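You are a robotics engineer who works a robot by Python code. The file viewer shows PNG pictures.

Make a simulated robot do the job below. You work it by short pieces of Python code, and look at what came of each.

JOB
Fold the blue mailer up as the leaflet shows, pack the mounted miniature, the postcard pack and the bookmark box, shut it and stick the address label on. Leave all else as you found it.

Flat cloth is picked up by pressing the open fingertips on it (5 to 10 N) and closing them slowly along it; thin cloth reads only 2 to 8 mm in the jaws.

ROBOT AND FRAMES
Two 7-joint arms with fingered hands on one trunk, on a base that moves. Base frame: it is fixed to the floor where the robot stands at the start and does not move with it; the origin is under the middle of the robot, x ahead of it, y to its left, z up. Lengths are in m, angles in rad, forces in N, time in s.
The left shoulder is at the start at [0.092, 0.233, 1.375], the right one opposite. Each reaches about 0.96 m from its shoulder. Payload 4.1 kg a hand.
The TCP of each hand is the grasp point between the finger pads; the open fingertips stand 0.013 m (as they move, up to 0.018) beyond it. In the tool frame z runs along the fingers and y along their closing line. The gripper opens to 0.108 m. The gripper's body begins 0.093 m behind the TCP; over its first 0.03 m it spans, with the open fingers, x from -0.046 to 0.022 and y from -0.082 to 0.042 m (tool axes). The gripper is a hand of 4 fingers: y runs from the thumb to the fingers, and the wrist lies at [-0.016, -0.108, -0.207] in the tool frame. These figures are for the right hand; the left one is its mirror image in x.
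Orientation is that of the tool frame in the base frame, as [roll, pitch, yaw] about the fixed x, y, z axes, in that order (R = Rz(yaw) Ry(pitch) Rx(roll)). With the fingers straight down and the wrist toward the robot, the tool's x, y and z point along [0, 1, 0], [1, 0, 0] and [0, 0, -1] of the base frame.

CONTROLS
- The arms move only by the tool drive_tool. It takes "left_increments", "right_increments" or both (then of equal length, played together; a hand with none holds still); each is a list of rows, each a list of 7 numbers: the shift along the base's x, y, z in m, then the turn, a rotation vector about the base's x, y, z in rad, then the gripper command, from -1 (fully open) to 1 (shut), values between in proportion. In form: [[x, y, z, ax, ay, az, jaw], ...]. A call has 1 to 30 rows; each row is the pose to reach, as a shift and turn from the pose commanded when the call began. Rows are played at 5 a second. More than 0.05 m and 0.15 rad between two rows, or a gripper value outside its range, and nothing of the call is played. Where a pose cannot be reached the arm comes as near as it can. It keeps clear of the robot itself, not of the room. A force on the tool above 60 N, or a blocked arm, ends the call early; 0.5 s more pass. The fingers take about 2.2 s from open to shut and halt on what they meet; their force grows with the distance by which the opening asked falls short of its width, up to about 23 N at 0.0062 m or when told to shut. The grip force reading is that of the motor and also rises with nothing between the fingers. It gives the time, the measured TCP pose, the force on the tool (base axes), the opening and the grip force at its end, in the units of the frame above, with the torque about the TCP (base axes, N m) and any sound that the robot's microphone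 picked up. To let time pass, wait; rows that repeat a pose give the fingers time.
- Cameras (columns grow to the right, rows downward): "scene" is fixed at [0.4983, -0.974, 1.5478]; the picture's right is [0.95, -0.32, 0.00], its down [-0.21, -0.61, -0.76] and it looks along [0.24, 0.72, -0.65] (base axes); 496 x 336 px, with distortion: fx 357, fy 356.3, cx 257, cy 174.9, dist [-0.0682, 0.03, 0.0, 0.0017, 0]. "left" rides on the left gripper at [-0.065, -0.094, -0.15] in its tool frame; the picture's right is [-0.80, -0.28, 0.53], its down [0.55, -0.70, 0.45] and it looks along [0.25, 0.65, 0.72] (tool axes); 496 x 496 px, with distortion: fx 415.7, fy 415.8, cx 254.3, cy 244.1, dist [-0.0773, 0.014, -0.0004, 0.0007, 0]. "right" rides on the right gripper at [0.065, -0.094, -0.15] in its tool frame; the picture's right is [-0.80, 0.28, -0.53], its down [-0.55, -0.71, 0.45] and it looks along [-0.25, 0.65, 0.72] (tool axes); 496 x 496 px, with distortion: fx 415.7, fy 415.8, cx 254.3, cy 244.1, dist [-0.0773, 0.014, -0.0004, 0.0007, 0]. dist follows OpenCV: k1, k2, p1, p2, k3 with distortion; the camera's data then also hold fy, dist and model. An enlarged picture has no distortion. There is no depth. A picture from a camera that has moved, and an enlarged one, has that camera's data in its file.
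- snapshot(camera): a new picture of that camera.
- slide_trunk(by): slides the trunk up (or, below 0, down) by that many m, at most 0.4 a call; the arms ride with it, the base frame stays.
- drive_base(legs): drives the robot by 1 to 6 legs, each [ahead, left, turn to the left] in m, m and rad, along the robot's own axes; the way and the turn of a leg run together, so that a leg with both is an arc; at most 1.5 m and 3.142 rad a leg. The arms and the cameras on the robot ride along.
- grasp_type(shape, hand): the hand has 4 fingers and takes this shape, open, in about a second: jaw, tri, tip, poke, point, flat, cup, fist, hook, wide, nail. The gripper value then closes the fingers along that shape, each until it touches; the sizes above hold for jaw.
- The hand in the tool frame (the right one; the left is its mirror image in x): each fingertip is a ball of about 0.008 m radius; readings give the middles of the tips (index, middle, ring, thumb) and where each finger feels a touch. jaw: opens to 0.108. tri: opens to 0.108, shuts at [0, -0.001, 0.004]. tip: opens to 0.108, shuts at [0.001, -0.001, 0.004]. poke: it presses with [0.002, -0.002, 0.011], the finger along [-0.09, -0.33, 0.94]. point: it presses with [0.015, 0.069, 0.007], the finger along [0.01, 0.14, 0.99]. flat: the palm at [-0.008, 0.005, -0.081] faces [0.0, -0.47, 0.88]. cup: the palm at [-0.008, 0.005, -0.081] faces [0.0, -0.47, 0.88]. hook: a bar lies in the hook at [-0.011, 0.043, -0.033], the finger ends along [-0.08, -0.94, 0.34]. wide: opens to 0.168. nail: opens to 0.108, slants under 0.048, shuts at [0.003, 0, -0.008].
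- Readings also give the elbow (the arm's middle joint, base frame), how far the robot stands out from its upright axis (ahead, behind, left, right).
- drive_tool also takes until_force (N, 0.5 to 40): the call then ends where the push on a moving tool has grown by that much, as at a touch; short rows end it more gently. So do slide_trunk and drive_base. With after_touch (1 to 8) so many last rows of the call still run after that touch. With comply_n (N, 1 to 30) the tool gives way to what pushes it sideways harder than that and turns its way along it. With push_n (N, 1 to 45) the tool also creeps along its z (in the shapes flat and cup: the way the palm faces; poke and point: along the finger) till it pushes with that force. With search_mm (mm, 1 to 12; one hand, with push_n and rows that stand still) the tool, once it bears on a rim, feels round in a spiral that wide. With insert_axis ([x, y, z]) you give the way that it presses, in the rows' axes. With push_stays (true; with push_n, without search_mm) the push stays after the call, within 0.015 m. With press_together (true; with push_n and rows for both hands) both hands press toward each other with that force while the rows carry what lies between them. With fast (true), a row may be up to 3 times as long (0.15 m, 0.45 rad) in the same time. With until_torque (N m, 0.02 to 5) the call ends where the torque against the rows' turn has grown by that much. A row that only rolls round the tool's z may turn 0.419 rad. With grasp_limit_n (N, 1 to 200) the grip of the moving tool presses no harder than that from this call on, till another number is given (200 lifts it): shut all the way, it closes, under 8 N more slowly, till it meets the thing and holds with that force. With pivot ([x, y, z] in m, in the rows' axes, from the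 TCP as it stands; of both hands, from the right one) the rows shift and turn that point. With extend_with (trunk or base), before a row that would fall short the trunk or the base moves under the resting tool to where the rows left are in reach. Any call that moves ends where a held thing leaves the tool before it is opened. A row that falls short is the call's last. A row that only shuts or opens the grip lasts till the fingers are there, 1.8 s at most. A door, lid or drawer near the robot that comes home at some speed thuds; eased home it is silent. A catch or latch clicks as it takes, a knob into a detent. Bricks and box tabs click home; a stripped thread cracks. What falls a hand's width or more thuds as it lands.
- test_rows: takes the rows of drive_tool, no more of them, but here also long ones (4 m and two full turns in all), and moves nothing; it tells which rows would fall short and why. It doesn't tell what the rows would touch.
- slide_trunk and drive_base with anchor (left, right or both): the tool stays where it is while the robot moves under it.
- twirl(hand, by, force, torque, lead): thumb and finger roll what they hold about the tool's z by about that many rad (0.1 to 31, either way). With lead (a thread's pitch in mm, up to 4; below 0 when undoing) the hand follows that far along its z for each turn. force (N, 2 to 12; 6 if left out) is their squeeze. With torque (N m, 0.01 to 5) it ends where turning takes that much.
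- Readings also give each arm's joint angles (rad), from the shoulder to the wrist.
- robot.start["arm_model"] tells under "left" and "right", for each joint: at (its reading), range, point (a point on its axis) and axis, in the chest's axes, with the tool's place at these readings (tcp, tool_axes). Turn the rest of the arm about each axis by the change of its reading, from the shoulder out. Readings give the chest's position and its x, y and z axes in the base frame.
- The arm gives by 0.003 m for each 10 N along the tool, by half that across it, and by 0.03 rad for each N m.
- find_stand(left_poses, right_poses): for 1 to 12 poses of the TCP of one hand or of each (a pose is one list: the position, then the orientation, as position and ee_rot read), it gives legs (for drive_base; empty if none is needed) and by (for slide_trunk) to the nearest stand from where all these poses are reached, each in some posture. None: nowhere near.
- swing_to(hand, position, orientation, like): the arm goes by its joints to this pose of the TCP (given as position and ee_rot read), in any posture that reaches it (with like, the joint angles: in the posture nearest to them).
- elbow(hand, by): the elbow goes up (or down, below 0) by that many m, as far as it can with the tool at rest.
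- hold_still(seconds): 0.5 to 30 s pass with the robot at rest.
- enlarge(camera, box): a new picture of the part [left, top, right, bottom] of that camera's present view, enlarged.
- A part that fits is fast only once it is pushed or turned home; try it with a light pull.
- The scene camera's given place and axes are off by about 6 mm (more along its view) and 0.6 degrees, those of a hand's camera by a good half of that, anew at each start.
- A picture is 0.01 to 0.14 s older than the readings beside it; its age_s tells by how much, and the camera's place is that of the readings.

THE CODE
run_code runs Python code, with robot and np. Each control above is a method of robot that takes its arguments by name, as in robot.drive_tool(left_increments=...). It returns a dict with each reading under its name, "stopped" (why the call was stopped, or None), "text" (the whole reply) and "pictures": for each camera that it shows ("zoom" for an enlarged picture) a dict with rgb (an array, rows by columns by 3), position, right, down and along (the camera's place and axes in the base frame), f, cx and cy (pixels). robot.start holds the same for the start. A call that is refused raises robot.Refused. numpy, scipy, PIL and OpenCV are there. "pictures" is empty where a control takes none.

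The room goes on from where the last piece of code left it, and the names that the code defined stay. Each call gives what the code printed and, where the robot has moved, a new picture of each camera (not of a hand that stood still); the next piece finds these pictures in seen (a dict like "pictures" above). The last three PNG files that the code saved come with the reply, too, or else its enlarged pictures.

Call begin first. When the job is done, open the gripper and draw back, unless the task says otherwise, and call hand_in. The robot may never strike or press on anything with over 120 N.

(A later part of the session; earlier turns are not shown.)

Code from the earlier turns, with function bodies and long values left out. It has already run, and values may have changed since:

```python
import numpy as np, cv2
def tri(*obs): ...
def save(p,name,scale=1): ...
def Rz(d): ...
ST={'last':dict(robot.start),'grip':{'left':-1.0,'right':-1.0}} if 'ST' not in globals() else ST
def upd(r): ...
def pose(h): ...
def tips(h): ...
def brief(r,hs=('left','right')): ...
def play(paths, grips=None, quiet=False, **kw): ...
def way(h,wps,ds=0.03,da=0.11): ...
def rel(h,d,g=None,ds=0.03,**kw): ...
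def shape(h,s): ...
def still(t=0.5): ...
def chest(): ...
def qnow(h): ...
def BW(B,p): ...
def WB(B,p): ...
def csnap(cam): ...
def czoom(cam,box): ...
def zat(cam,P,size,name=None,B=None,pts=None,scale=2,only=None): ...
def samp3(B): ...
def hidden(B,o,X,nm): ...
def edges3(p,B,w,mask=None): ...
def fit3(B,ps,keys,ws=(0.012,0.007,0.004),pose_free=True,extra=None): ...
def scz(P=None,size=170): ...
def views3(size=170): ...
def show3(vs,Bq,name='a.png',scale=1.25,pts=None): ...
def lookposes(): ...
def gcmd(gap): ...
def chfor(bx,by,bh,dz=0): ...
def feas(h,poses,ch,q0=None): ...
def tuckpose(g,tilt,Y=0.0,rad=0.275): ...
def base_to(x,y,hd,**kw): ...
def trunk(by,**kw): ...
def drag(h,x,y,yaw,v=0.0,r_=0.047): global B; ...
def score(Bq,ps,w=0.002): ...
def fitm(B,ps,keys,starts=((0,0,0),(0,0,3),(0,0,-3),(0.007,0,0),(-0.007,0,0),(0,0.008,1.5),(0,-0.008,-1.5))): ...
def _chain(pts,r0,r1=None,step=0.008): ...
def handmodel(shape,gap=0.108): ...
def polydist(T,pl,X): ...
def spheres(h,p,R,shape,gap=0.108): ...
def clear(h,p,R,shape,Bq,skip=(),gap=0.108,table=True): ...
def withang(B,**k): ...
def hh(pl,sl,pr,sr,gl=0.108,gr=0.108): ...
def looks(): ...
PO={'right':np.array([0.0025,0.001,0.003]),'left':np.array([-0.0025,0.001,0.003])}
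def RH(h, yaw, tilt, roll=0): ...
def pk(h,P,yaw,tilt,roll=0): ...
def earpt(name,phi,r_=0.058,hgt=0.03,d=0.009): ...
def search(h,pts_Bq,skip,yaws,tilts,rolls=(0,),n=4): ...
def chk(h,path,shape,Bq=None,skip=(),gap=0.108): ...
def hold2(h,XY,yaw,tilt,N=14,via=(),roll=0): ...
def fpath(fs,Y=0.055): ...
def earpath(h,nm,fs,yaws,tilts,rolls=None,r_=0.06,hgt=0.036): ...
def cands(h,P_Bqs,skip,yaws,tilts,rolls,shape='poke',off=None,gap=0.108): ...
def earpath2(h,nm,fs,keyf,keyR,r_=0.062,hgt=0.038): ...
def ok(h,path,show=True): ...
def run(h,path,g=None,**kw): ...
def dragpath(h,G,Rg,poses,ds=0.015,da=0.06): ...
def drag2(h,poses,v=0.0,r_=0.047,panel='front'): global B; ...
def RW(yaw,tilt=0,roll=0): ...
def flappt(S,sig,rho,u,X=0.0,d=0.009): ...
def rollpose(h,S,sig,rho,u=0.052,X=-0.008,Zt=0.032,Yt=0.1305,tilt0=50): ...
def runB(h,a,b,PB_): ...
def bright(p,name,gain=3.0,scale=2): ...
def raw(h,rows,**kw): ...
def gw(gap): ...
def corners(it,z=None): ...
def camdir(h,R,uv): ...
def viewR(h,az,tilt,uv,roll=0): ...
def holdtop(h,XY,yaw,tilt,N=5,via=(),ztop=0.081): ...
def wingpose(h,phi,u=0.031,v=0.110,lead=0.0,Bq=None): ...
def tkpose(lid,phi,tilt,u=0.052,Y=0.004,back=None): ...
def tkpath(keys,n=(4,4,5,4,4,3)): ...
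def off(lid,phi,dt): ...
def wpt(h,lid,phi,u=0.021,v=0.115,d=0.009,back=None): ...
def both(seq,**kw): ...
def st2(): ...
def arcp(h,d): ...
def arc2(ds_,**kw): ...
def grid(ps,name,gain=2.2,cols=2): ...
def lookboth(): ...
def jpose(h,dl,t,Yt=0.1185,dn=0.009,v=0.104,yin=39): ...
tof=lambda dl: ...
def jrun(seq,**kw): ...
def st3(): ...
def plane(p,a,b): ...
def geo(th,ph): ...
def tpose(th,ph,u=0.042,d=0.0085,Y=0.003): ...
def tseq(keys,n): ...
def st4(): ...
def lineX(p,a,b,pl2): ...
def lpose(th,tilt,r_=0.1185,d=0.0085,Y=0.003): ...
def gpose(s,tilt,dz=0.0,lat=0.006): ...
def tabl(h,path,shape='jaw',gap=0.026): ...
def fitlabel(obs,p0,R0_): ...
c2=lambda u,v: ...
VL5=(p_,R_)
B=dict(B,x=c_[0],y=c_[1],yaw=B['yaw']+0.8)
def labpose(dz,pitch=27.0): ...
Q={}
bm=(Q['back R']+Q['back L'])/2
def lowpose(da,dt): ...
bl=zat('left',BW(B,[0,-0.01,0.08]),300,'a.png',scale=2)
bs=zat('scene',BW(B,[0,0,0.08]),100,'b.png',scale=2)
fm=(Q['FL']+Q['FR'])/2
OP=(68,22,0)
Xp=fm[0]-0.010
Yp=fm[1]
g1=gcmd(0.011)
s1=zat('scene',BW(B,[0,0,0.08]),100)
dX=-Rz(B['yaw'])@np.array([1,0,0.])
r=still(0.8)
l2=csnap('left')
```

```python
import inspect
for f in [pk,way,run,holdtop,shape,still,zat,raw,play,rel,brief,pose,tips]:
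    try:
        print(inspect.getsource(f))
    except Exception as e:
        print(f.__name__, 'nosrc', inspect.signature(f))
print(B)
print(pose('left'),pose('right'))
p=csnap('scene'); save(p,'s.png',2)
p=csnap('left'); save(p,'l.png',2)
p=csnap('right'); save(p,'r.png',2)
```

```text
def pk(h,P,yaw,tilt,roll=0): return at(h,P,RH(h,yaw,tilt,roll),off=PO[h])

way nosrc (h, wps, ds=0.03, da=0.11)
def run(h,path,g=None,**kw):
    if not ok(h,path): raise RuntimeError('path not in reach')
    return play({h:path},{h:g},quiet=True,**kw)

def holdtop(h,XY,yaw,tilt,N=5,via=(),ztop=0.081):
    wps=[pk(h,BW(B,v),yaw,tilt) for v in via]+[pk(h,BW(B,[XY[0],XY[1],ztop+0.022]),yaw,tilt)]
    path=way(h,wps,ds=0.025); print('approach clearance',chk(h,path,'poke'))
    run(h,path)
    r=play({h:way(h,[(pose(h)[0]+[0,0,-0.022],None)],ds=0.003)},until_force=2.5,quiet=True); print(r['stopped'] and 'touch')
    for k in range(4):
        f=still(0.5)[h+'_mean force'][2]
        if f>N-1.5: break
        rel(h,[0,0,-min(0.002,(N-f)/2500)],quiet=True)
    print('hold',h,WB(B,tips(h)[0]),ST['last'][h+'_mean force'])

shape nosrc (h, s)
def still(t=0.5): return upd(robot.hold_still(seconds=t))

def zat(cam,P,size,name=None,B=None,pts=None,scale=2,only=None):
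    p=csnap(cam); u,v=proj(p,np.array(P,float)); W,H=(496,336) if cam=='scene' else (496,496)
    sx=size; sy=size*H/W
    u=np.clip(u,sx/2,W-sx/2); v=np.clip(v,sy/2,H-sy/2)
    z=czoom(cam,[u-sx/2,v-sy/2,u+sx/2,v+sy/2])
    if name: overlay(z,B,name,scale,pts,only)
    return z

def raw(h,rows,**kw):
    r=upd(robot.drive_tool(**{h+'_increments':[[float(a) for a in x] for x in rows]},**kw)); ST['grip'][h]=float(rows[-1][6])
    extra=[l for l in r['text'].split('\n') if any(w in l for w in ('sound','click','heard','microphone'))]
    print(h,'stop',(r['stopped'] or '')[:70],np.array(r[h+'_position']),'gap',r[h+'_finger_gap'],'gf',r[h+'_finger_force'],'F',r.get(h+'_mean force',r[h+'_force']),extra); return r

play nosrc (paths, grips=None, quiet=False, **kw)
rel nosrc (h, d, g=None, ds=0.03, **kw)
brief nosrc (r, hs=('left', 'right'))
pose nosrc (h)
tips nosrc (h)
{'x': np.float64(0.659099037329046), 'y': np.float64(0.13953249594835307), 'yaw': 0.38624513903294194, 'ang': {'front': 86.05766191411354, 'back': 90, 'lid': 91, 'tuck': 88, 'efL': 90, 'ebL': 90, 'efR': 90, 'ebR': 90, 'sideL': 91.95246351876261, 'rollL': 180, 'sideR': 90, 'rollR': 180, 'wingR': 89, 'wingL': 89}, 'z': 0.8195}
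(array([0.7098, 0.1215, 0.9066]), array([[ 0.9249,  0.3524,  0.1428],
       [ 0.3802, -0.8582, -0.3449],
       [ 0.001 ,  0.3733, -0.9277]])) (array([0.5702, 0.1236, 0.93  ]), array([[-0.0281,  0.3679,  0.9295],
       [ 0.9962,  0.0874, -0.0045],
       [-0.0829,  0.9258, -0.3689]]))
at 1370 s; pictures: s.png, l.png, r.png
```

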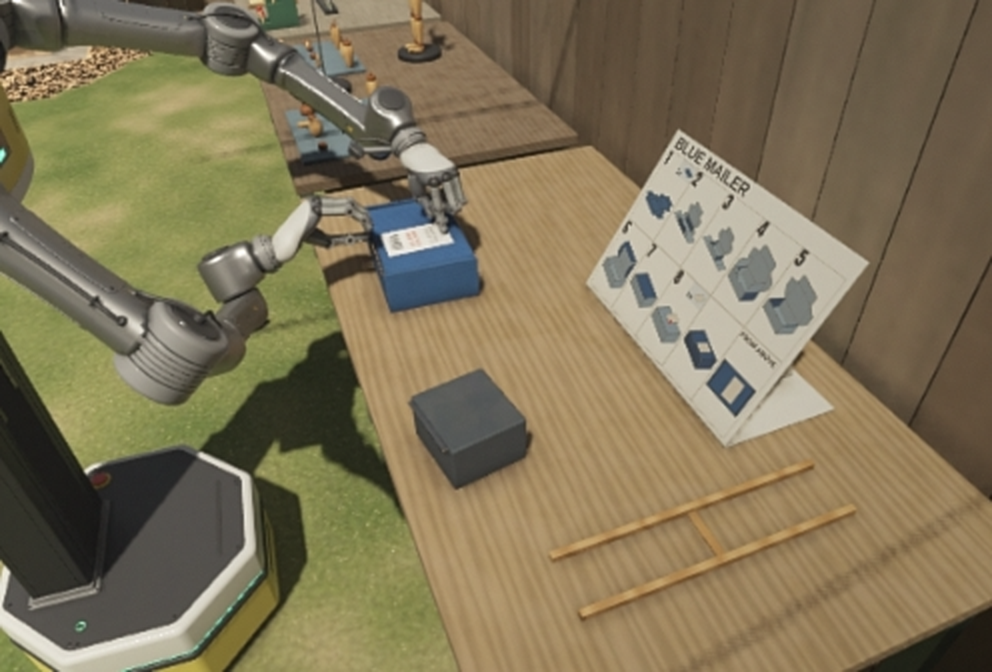

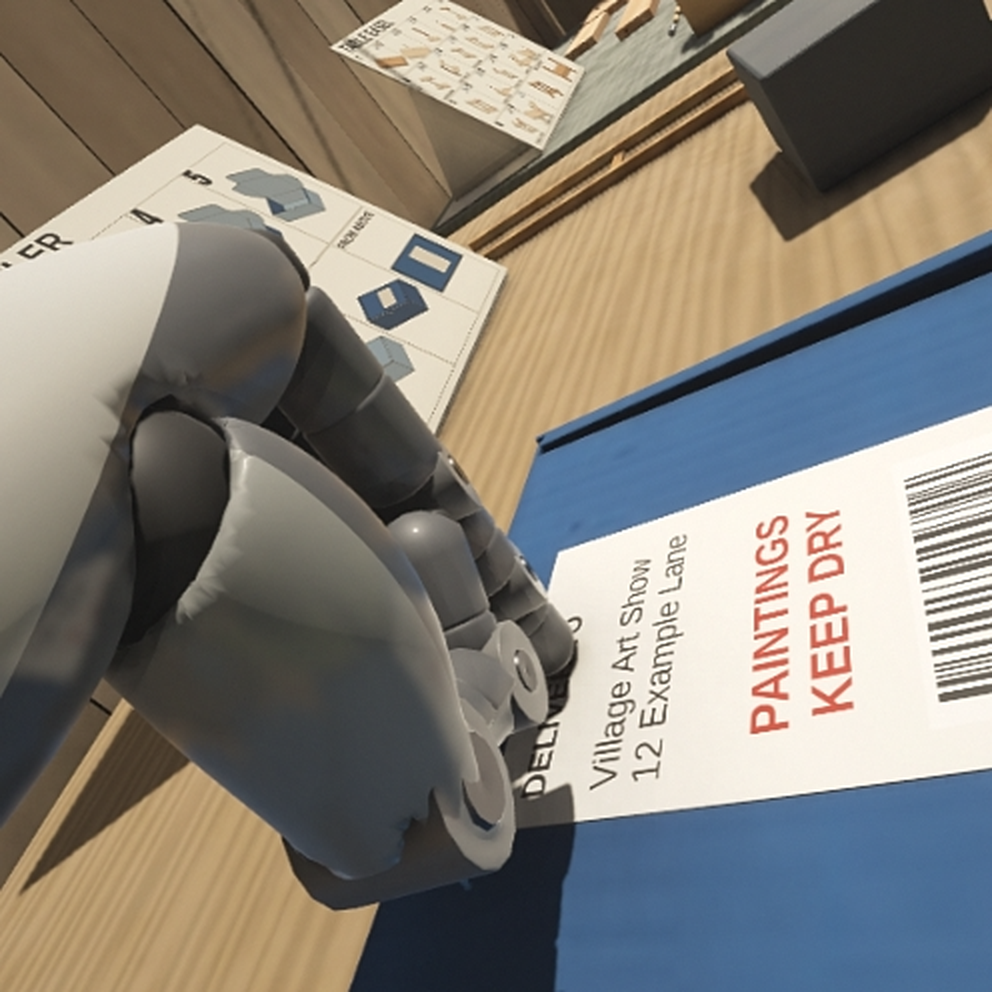

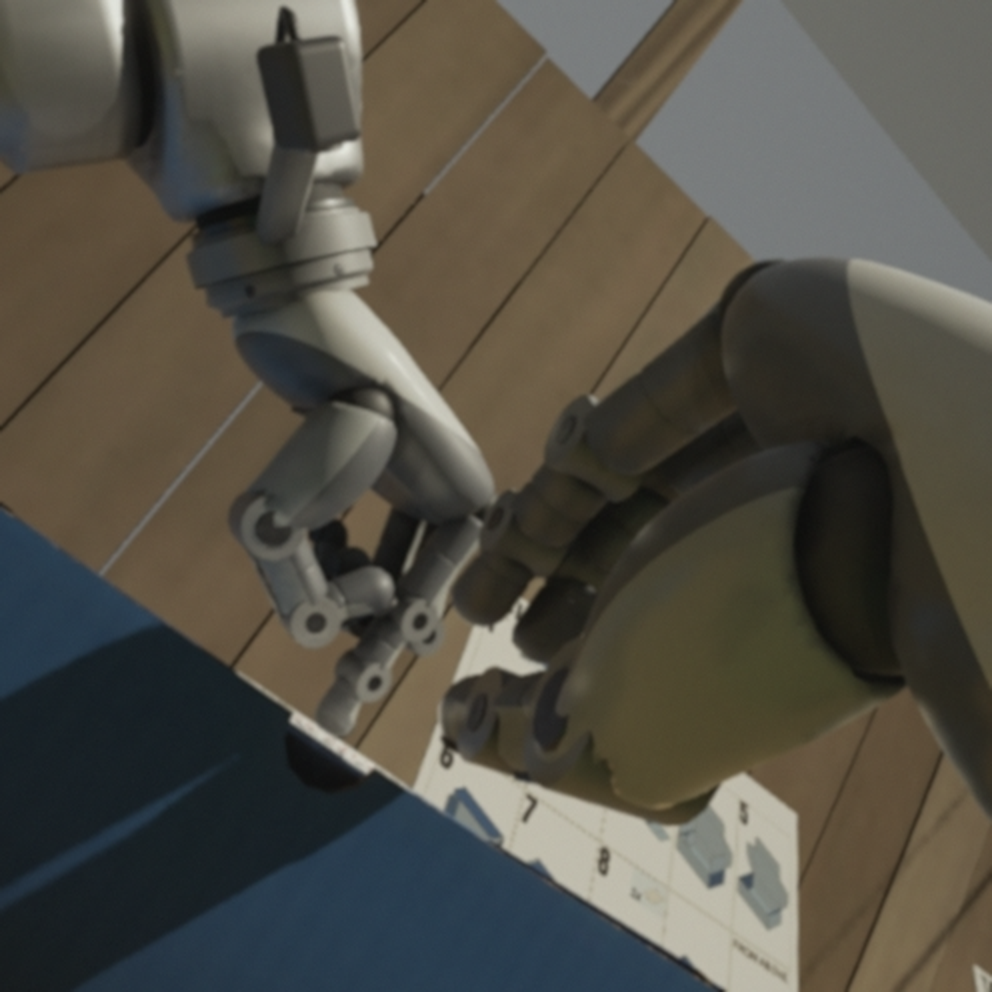

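```python
p0,R0=pose('right')
path=way('right',[(p0+[-0.05,-0.01,0.03],None),(p0+[-0.08,-0.10,0.10],None)],ds=0.02)
r=run('right',path)
print(pose('right')[0])
r=still(0.5); print(r['left_mean force'], WB(B,tips('left')[0]))
g=ST['grip']['left']; print(g)
r=raw('left',[[0,0,0,0,0,0,g]]*10,push_n=6,push_stays=True)
print(r['text'])
r=still(1.5); print(r['left_mean force'], WB(B,tips('left')[0]))
```

```text
[0.4918 0.0225 1.0314]
[0.21, -0.47, 1.46] [ 0.0485 -0.0218  0.0811]
-1.0
left stop  [0.7111 0.1222 0.9068] gap 0.0001 gf 0.1 F [-1.08, 0.76, 5.36] []
t: 1375.7
left_position: [0.7111, 0.1222, 0.9068]
left_ee_rot: [2.757, 0.0, 0.388]
left_force: [-2.5, 2.6, 6.3]
left_mean force: [-1.08, 0.76, 5.36]
left_still pressing with: 6
left_torque: [-0.04, -0.01, -0.02]
left_finger_gap: 0.0001
left_finger_force: 0.1
left_shape: poke
left_fingertips: [[-0.0024, 0.0021, 0.0038], [0.0098, -0.0043, -0.0515], [0.0268, -0.0081, -0.0598], [-0.0066, -0.0034, -0.0444]]
left_touch: [[-0.0041, 0.0047, 0.0121], -, -, -]
left_joint angles: [1.21, 0.525, -1.611, 1.002, -0.225, 0.4, 1.555]
left_elbow: [0.401, 0.4886, 1.1658]
right_position: [0.4898, 0.023, 1.032]
right_ee_rot: [1.951, 0.082, 1.605]
right_force: [1.2, -0.3, 0.6]
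right_mean force: [-0.09, 0.02, 0.07]
right_torque: [-0.01, -0.01, -0.03]
right_finger_gap: 0.0098
right_finger_force: 0.0
right_shape: jaw
right_fingertips: [[0.0084, 0.0134, 0.0037], [-0.0105, 0.0129, 0.004], [-0.0279, 0.0135, -0.0002], [0.0003, -0.0139, 0.0051]]
right_joint angles: [0.646, 0.88, -1.532, 2.161, -1.173, -1.581, 1.765]
right_elbow: [0.2486, -0.3293, 1.0624]
left joints allow a turn about the tool's z of: [0.524, -2.967]
trunk travel left (down, up): [-0.768, 0.172]
robot x, y, heading: [-0.0378, 0.1622, 0.002]
stands out: [0.798, 0.289, 0.41, 0.566]
chest position: [-0.0363, 0.1599, 1.2608]
chest axes: [[1.0, 0.0068, -0.0031], [-0.0068, 1.0, 0.0002], [0.0031, -0.0002, 1.0]]
[-0.88, 0.89, 6.47] [ 0.0513 -0.0214  0.0834]
at 1377 s; pictures: scene, right
```

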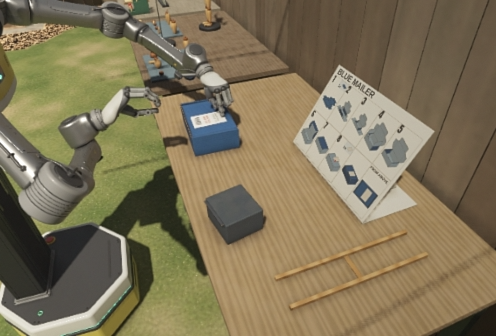

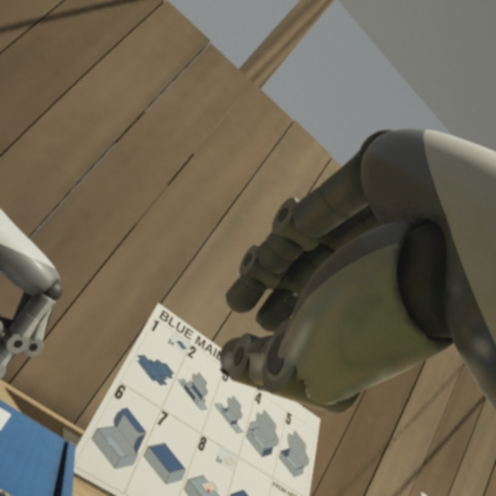

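```python
OP=(68,22,0)
def pressat(X,Y,N=6,ztop=0.084,lift=0.014,hold=6):
    cur=WB(B,tips('left')[0])
    path=way('left',[(pose('left')[0]+[0,0,max(0.0,ztop+lift-cur[2])],None),pk('left',BW(B,[X,Y,ztop+lift-0.006]),*OP)],ds=0.012)
    run('left',path)
    r=play({'left':way('left',[(pose('left')[0]+[0,0,-0.024],None)],ds=0.003)},until_force=2.0,quiet=True)
    t0=WB(B,tips('left')[0])
    r=upd(robot.drive_tool(left_increments=[[0,0,0,0,0,0,-1.0]]*hold,push_n=N))
    r=still(0.6)
    print('press',X,Y,'touch',t0,'end',WB(B,tips('left')[0]),r['left_mean force'],r['left_touch'])
rel('left',[0,0,0.015],ds=0.005,quiet=True)
r=still(0.6); print(r['left_mean force'],WB(B,tips('left')[0]))
p=csnap('left'); save(p,'l.png',2)
z=zat('scene',BW(B,[0,0,0.075]),90,'s.png')
```

```text
[-0.39, -0.05, 0.08] [ 0.0496 -0.0219  0.093 ]
at 1379 s; pictures: scene, left, l.png, s.png
```

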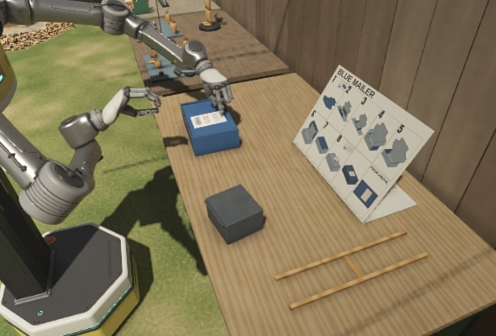

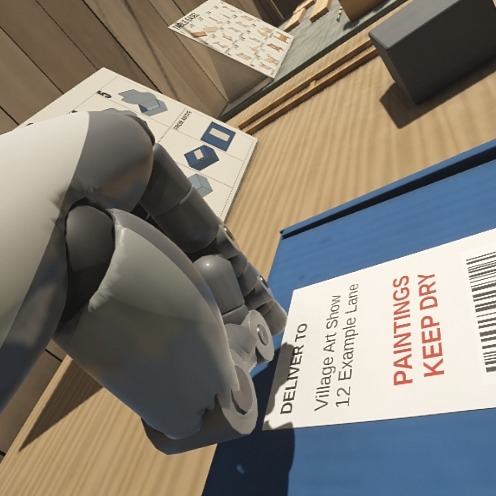

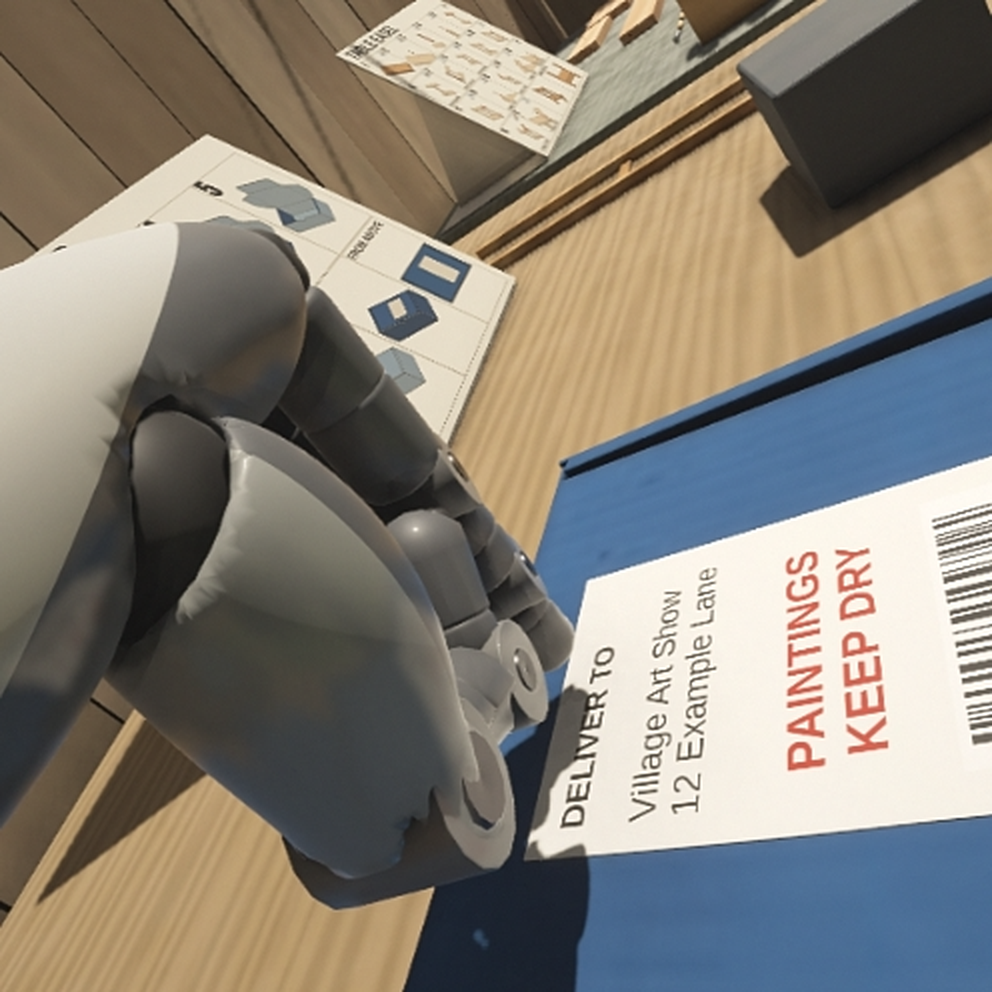

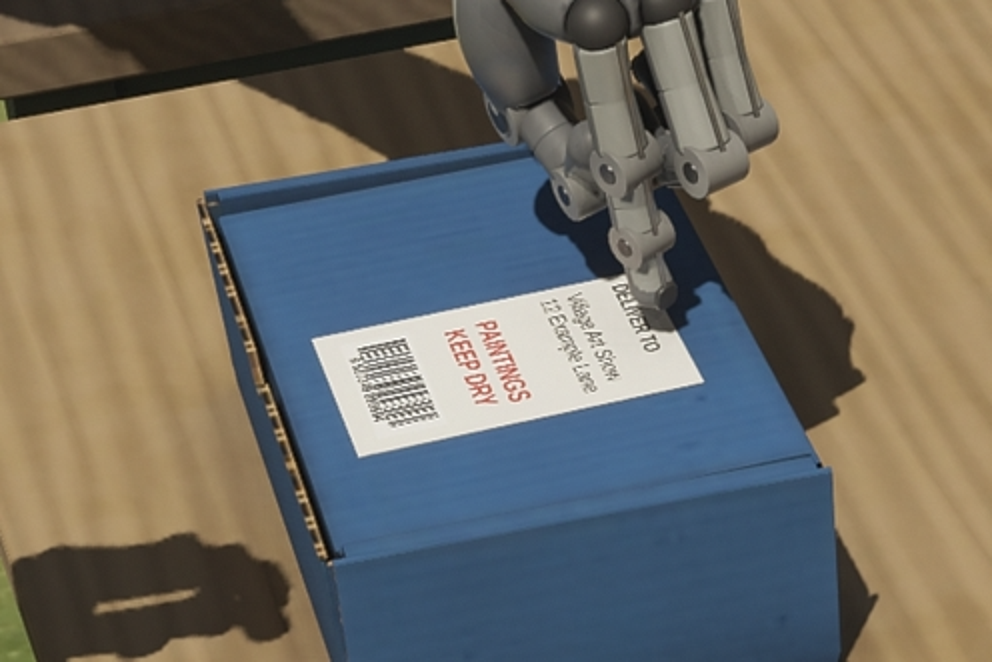

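```python
pressat(0.020,-0.020,N=6)
pressat(0.0,-0.020,N=6)
z=zat('scene',BW(B,[0,0,0.075]),90,'s.png')
```

```text
NOT OK: left hand would fall short: row 12 (row 12: the arm is stretched; short by 0.003 m and 0.087 rad; the last pose is in reach with the trunk moved by -0.15 m; with extend_with the robot looks for a place from which the rows are in reach)
left fingertips at the last pose, as now bent (base frame): [[0.68, 0.119, 0.914], [0.671, 0.174, 0.907], [0.683, 0.189, 0.902], [0.659, 0.162, 0.91]]
Traceback (most recent call last):
  File "code217", line 1, in <module>
    pressat(0.020,-0.020,N=6)
    ~~~~~~~^^^^^^^^^^^^^^^^^^
  File "code216", line 5, in pressat
    run('left',path)
    ~~~^^^^^^^^^^^^^
  File "code77", line 10, in run
    if not ok(h,path): raise RuntimeError('path not in reach')
                       ^^^^^^^^^^^^^^^^^^^^^^^^^^^^^^^^^^^^^^^
RuntimeError: path not in reach
at 1379 s; pictures: scene
```

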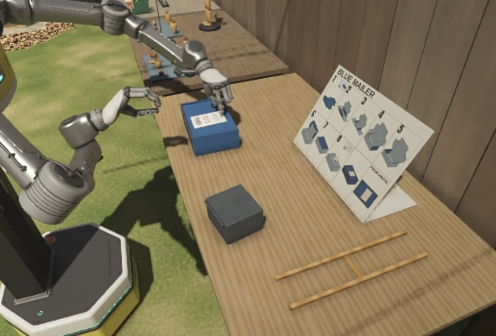

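```python
print(RH('left',68,22,0)); print(pose('left')[1]); print(PO)
print(pk('left',BW(B,[0.0496,-0.0219,0.093]),68,22,0)); print(pose('left'))
```

```text
[[ 0.923   0.0787  0.3767]
 [ 0.3748  0.0386 -0.9263]
 [-0.0874  0.9962  0.0061]]
[[ 0.9253  0.3518  0.1417]
 [ 0.3793 -0.8592 -0.3434]
 [ 0.001   0.3715 -0.9284]]
{'right': array([0.0025, 0.001 , 0.003 ]), 'left': array([-0.0025,  0.001 ,  0.003 ])}
(array([0.7099, 0.1216, 0.9128]), array([[ 0.923 ,  0.0787,  0.3767],
       [ 0.3748,  0.0386, -0.9263],
       [-0.0874,  0.9962,  0.0061]]))
(array([0.7096, 0.1211, 0.918 ]), array([[ 0.9253,  0.3518,  0.1417],
       [ 0.3793, -0.8592, -0.3434],
       [ 0.001 ,  0.3715, -0.9284]]))
at 1379 s; pictures: none, as the robot has not moved
```

```python
R0=np.array([[0,1,0],[1,0,0],[0,0,-1.]])
print(RH('left',68,22,0))
assert np.abs(RH('left',68,22,0)-pose('left')[1]).max()<0.03
pressat(0.020,-0.020,N=6)
pressat(0.0,-0.020,N=6)
z=zat('scene',BW(B,[0,0,0.075]),90,'s.png')
```

```text
[[ 0.9246  0.3531  0.1427]
 [ 0.3808 -0.8573 -0.3464]
 [ 0.      0.3746 -0.9272]]
press 0.02 -0.02 touch [ 0.023  -0.0214  0.0813] end [ 0.0234 -0.0212  0.083 ] [0.21, 0.46, 6.47] [[-0.0054, 0.0043, 0.012], None, None, None]
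press 0.0 -0.02 touch [-0.0017 -0.0192  0.0807] end [-0.0011 -0.0184  0.0832] [-1.43, 1.21, 5.07] [[-0.0048, 0.003, 0.0122], None, None, None]
at 1389 s; pictures: scene, left, s.png
```

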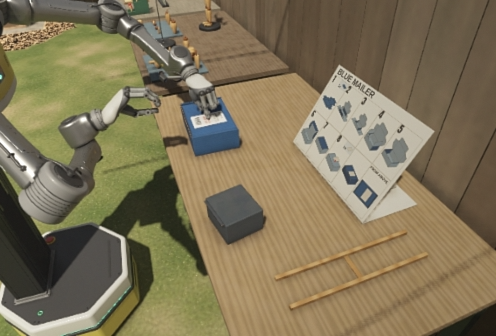

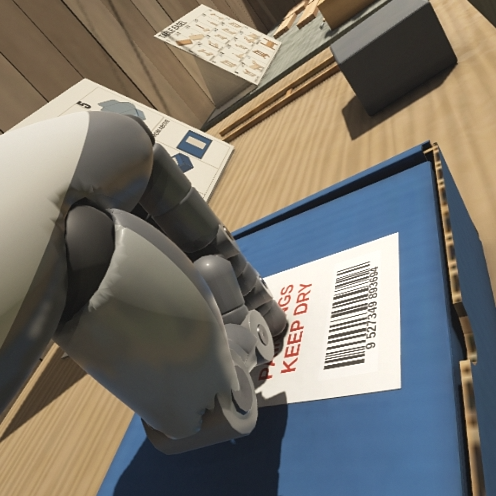

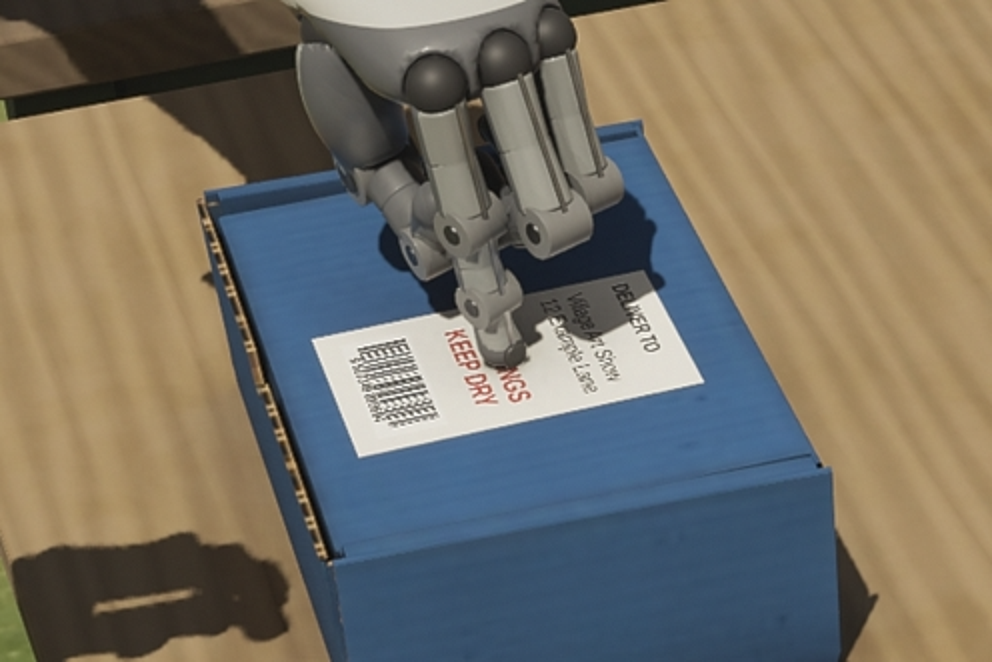

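```python
for X,Y in [(-0.024,-0.020),(-0.046,-0.020),(-0.046,0.006),(-0.046,-0.046)]:
    pressat(X,Y,N=6,ztop=0.083)
z=zat('scene',BW(B,[0,0,0.075]),90,'s.png')
```

```text
press -0.024 -0.02 touch [-0.021  -0.0192  0.0819] end [-0.0217 -0.0209  0.0829] [-1.63, 0.67, 5.22] [[-0.0052, 0.0042, 0.013], None, None, None]
press -0.046 -0.02 touch [-0.046  -0.0193  0.0816] end [-0.0454 -0.0195  0.0799] [-0.37, 0.3, 6.36] [[-0.0049, 0.0032, 0.0117], None, None, None]
press -0.046 0.006 touch [-0.0454  0.0056  0.0807] end [-0.0456  0.0059  0.0805] [-1.47, 1.46, 7.14] [[-0.0042, 0.0049, 0.0117], None, None, None]
press -0.046 -0.046 touch [-0.0458 -0.0488  0.0802] end [-0.0431 -0.0491  0.081 ] [-1.58, 1.46, 7.05] [[-0.004, 0.0028, 0.0111], None, None, None]
at 1409 s; pictures: scene, left, s.png
```

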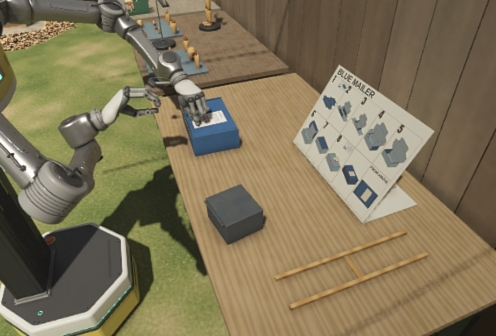

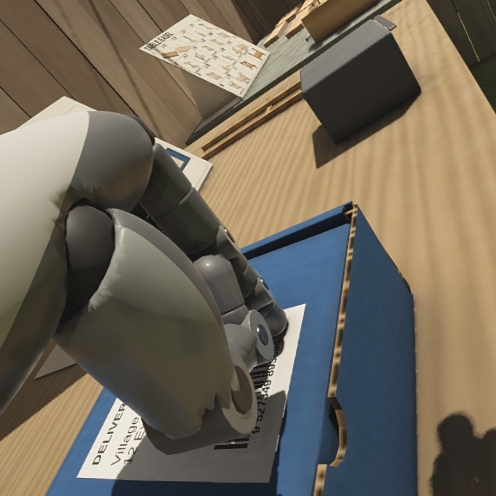

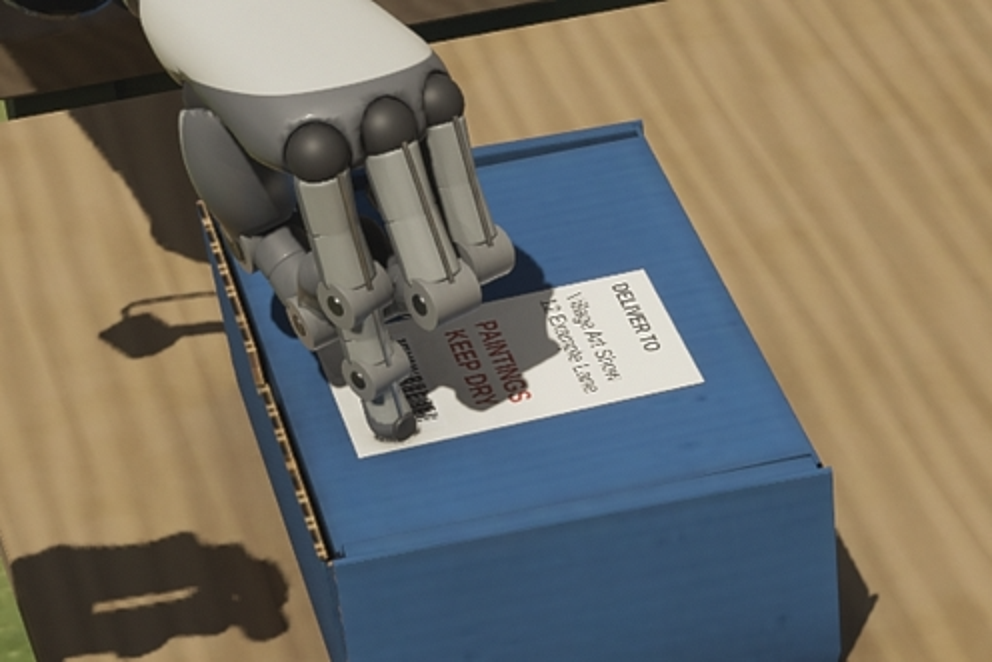

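```python
for X,Y in [(0.0,-0.046),(0.046,-0.046),(0.046,0.006),(0.0,0.006)]:
    pressat(X,Y,N=6,ztop=0.085)
pressat(0.0,-0.020,N=10,ztop=0.085,hold=10)
rel('left',[0,0,0.03],ds=0.008,quiet=True)
still(0.5)
z=zat('scene',BW(B,[0,0,0.075]),90,'s.png')
```

```text
press 0.0 -0.046 touch [-0.0013 -0.0452  0.0817] end [-0.0007 -0.0473  0.0818] [-0.61, 1.0, 5.84] [[-0.0041, 0.0028, 0.0109], None, None, None]
press 0.046 -0.046 touch [ 0.0449 -0.0455  0.0826] end [ 0.0464 -0.0468  0.0825] [-0.22, 0.68, 6.59] [[-0.0045, 0.004, 0.0122], None, None, None]
press 0.046 0.006 touch [0.0461 0.0071 0.0839] end [0.0469 0.0052 0.0846] [-0.1, -0.26, 6.08] [[-0.0046, 0.0039, 0.0115], None, None, None]
press 0.0 0.006 touch [-0.0013  0.0089  0.0805] end [0.0008 0.0072 0.08  ] [-0.24, -0.24, 5.61] [[-0.0045, 0.0033, 0.0121], None, None, None]
press 0.0 -0.02 touch [-0.0013 -0.0188  0.0822] end [ 0.0006 -0.0188  0.0825] [-1.89, 0.57, 9.25] [[-0.0058, 0.0047, 0.012], None, None, None]
at 1438 s; pictures: scene, left, s.png
```

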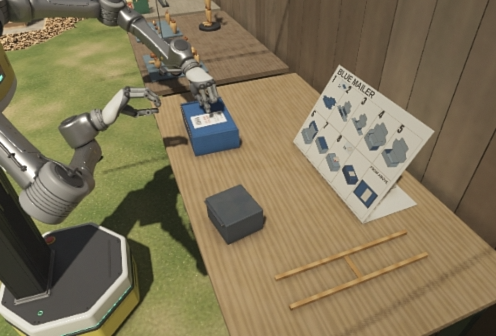

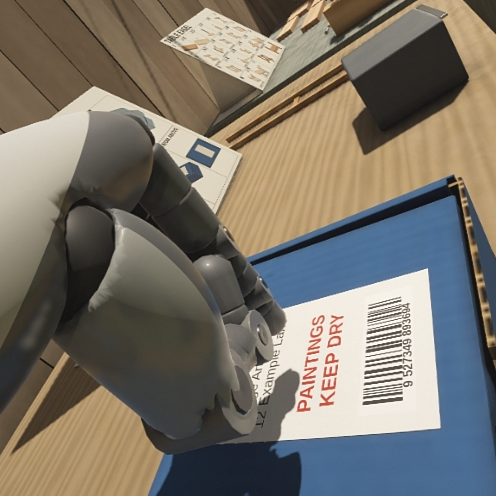

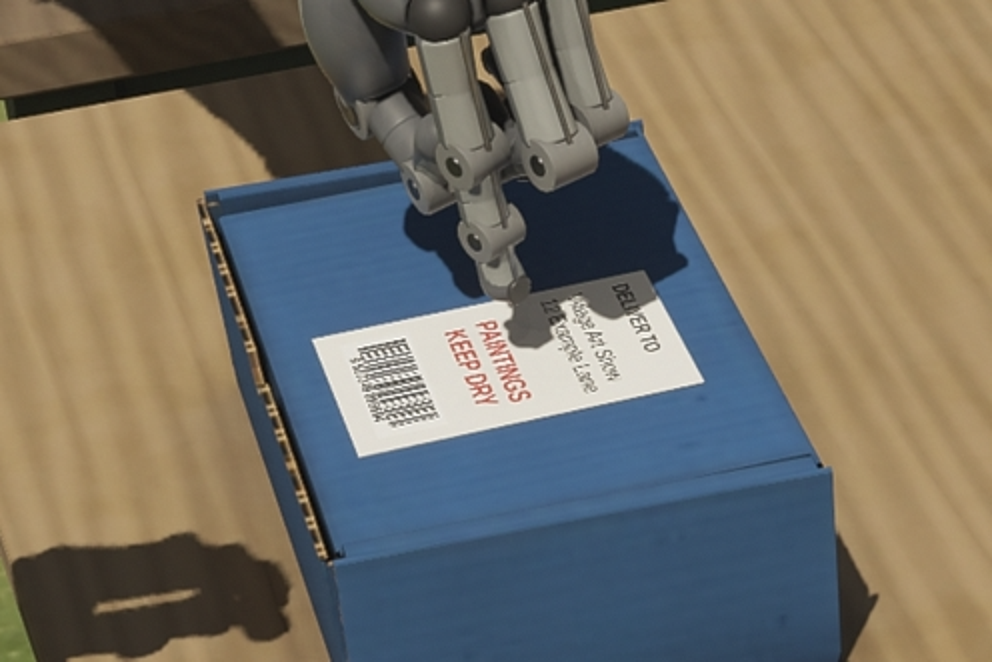

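```python
z0=zat('scene',BW(B,[0,0,0.075]),90)
pressat(0.0,-0.020,N=2,ztop=0.085,hold=4)
rows=[[0.001*k,0,0,0,0,0,-1.0] for k in range(1,11)]
r=raw('left',rows,push_n=2)
print(r['left_force'],WB(B,tips('left')[0]))
r=still(0.5); print(r['left_mean force'])
rel('left',[0,0,0.03],ds=0.008,quiet=True)
still(0.5)
z1=zat('scene',BW(B,[0,0,0.075]),90,'s.png')
import cv2
def labcorn(z):
    im=z['rgb'].astype(float)
    return im
a=z0['rgb'].astype(np.float32).mean(2); b=z1['rgb'].astype(np.float32).mean(2)
print(a.shape)
for name,(x0,y0,x1,y1) in {'label':(150,160,225,235),'boxfront':(140,240,200,300),'boxback':(380,210,430,260)}.items():
    s,resp=cv2.phaseCorrelate(a[y0:y1,x0:x1].copy(),b[y0:y1,x0:x1].copy()); print(name,np.round(s,2),round(resp,2))
```

```text
press 0.0 -0.02 touch [ 0.0007 -0.0204  0.0814] end [-0.0019 -0.0174  0.0803] [0.31, -0.47, 1.63] [[-0.0035, -0.0019, 0.0092], None, None, None]
left stop  [0.6713 0.1229 0.9053] gap 0.0001 gf 0.1 F [-0.5, 0.1, 3.0] []
[-0.5, 0.1, 3.0] [ 0.0105 -0.0202  0.0808]
[-0.84, 0.2, 2.31]
(331, 496)
label [0.51 0.5 ] 0.99
boxfront [-0.01  0.01] 0.98
boxback [-0.02 -0.04] 1.01
at 1447 s; pictures: scene, left, s.png
```

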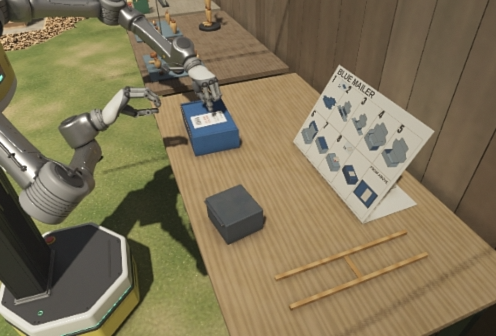

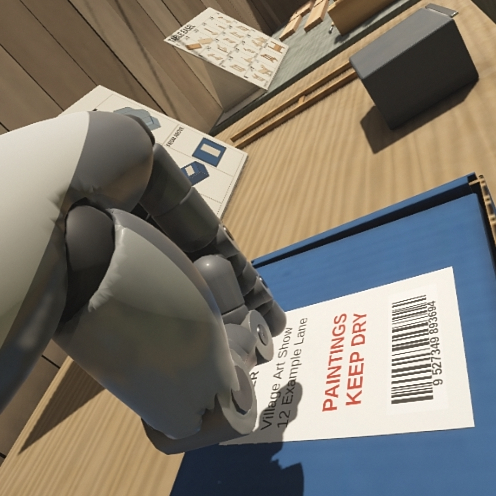

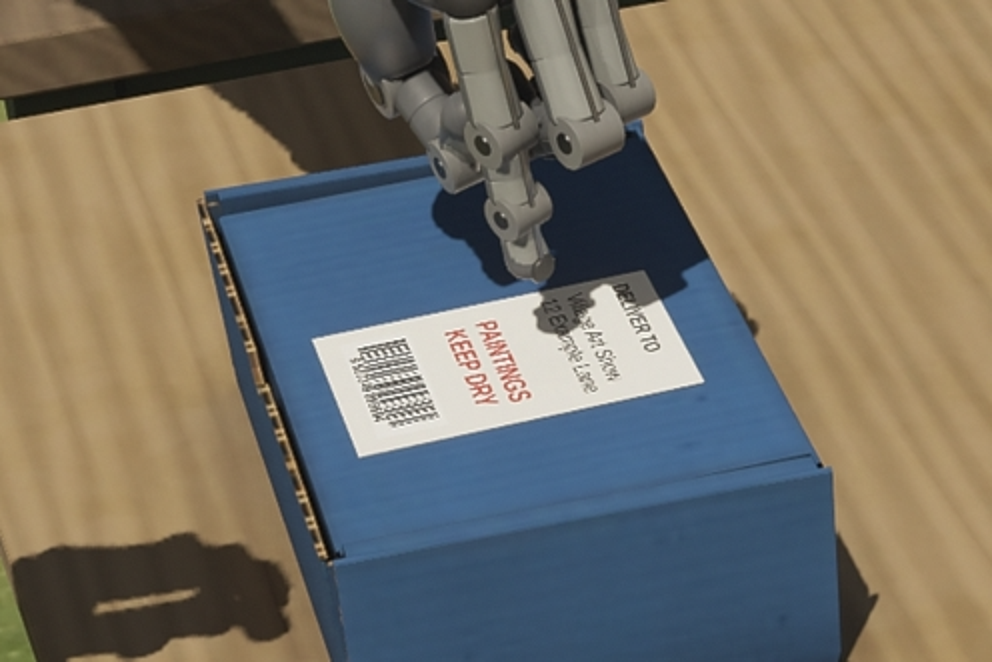

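```python
def stroke(Y,N=5):
    pressat(0.050,Y,N=N,ztop=0.085,hold=4)
    d=BW(B,[-0.050,Y,0.0795])-BW(B,[0.050,Y,0.083])
    rows=[[*(d*k/25),0,0,0,-1.0] for k in range(1,26)]
    r=raw('left',rows,push_n=N)
    print(WB(B,tips('left')[0]))
stroke(-0.020)
rel('left',[0,0,0.03],ds=0.008,quiet=True)
still(0.5)
z1=zat('scene',BW(B,[0,0,0.075]),90,'s.png')
b=z1['rgb'].astype(np.float32).mean(2)
for name,(x0,y0,x1,y1) in {'label':(300,150,360,200),'boxfront':(140,240,200,300),'boxback':(380,210,430,260)}.items():
    s,resp=cv2.phaseCorrelate(a[y0:y1,x0:x1].copy(),b[y0:y1,x0:x1].copy()); print(name,np.round(s,2),round(resp,2))
```

```text
press 0.05 -0.02 touch [ 0.0516 -0.0192  0.0831] end [ 0.0498 -0.0213  0.084 ] [-0.28, 0.28, 4.11] [[-0.0048, 0.0031, 0.012], None, None, None]
left stop  [0.611  0.1219 0.9043] gap 0.0001 gf 0.1 F [2.0, -0.7, 6.4] []
[-0.0517 -0.0166  0.081 ]
label [-0.03 -0.17] 0.63
boxfront [0.02 0.05] 1.01
boxback [-0.03  0.01] 0.97
at 1460 s; pictures: scene, left, s.png
```

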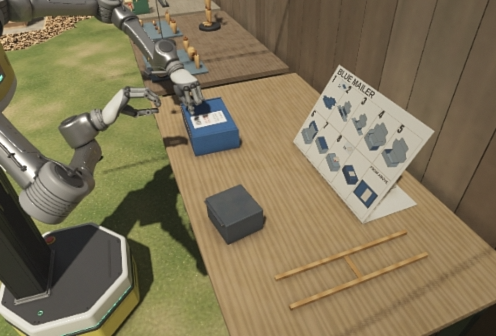

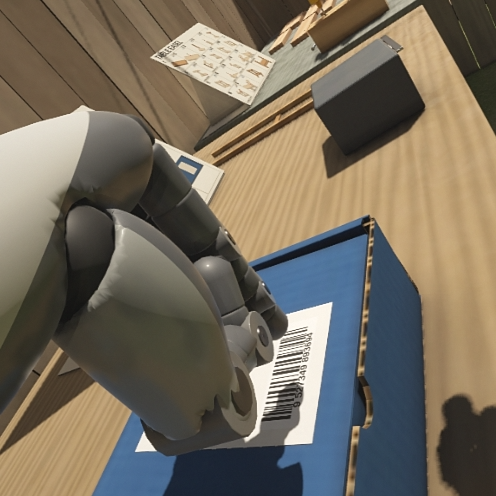

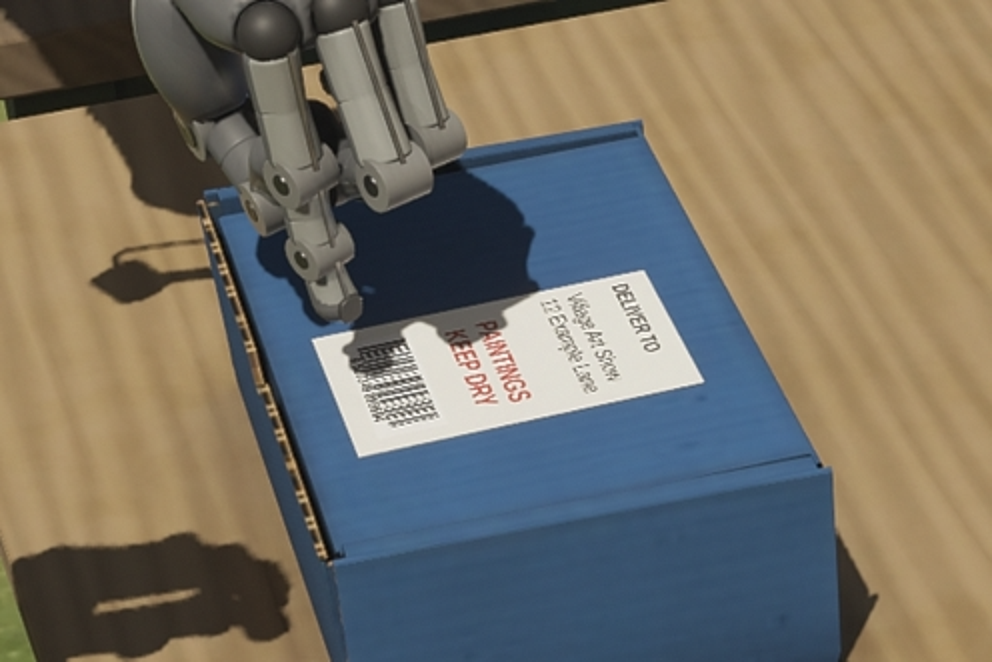

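```python
stroke(-0.046)
stroke(0.006)
rel('left',[0,0,0.05],ds=0.01,quiet=True)
print(VL5)
path=way('left',[VL5],ds=0.03) if isinstance(VL5,tuple) else None
print(type(VL5), ok('left',path) if path is not None else None)
```

```text
press 0.05 -0.046 touch [ 0.0496 -0.0445  0.0834] end [ 0.0528 -0.0468  0.0827] [-0.9, 0.32, 4.18] [[-0.0053, 0.0041, 0.0126], None, None, None]
left stop  [0.6129 0.0968 0.9035] gap 0.0001 gf 0.1 F [1.1, 0.6, 5.7] []
[-0.0478 -0.0438  0.0796]
press 0.05 0.006 touch [0.0497 0.0064 0.0829] end [0.0486 0.0055 0.0834] [-0.32, 0.58, 4.06] [[-0.0053, 0.0034, 0.0115], None, None, None]
left stop  [0.61   0.1484 0.9047] gap 0.0001 gf 0.1 F [1.9, 0.9, 6.4] []
[-0.0484  0.0061  0.0813]
(array([0.7082, 0.3079, 1.0922]), array([[ 0.9685,  0.2486, -0.013 ],
       [ 0.2489, -0.9672,  0.0507],
       [ 0.    , -0.0523, -0.9986]]))
<class 'tuple'> True
at 1484 s; pictures: scene, left
```

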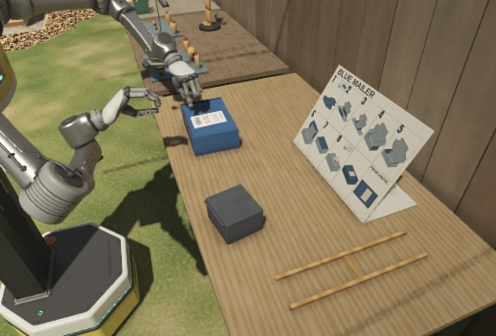

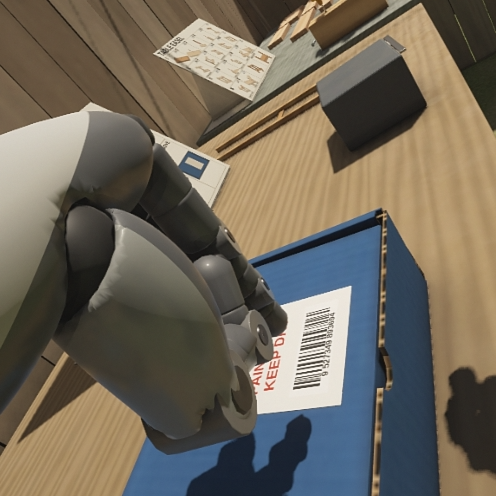

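```python
run('left',path)
still(0.6)
p=csnap('left'); save(p,'l.png',2)
zl=zat('left',BW(B,[0,0,0.075]),300,'lz.png')
zs=czoom('scene',[310,130,400,220]); save(zs,'leaf.png',2)
```

```text
at 1488 s; pictures: scene, left, l.png, lz.png, leaf.png
```

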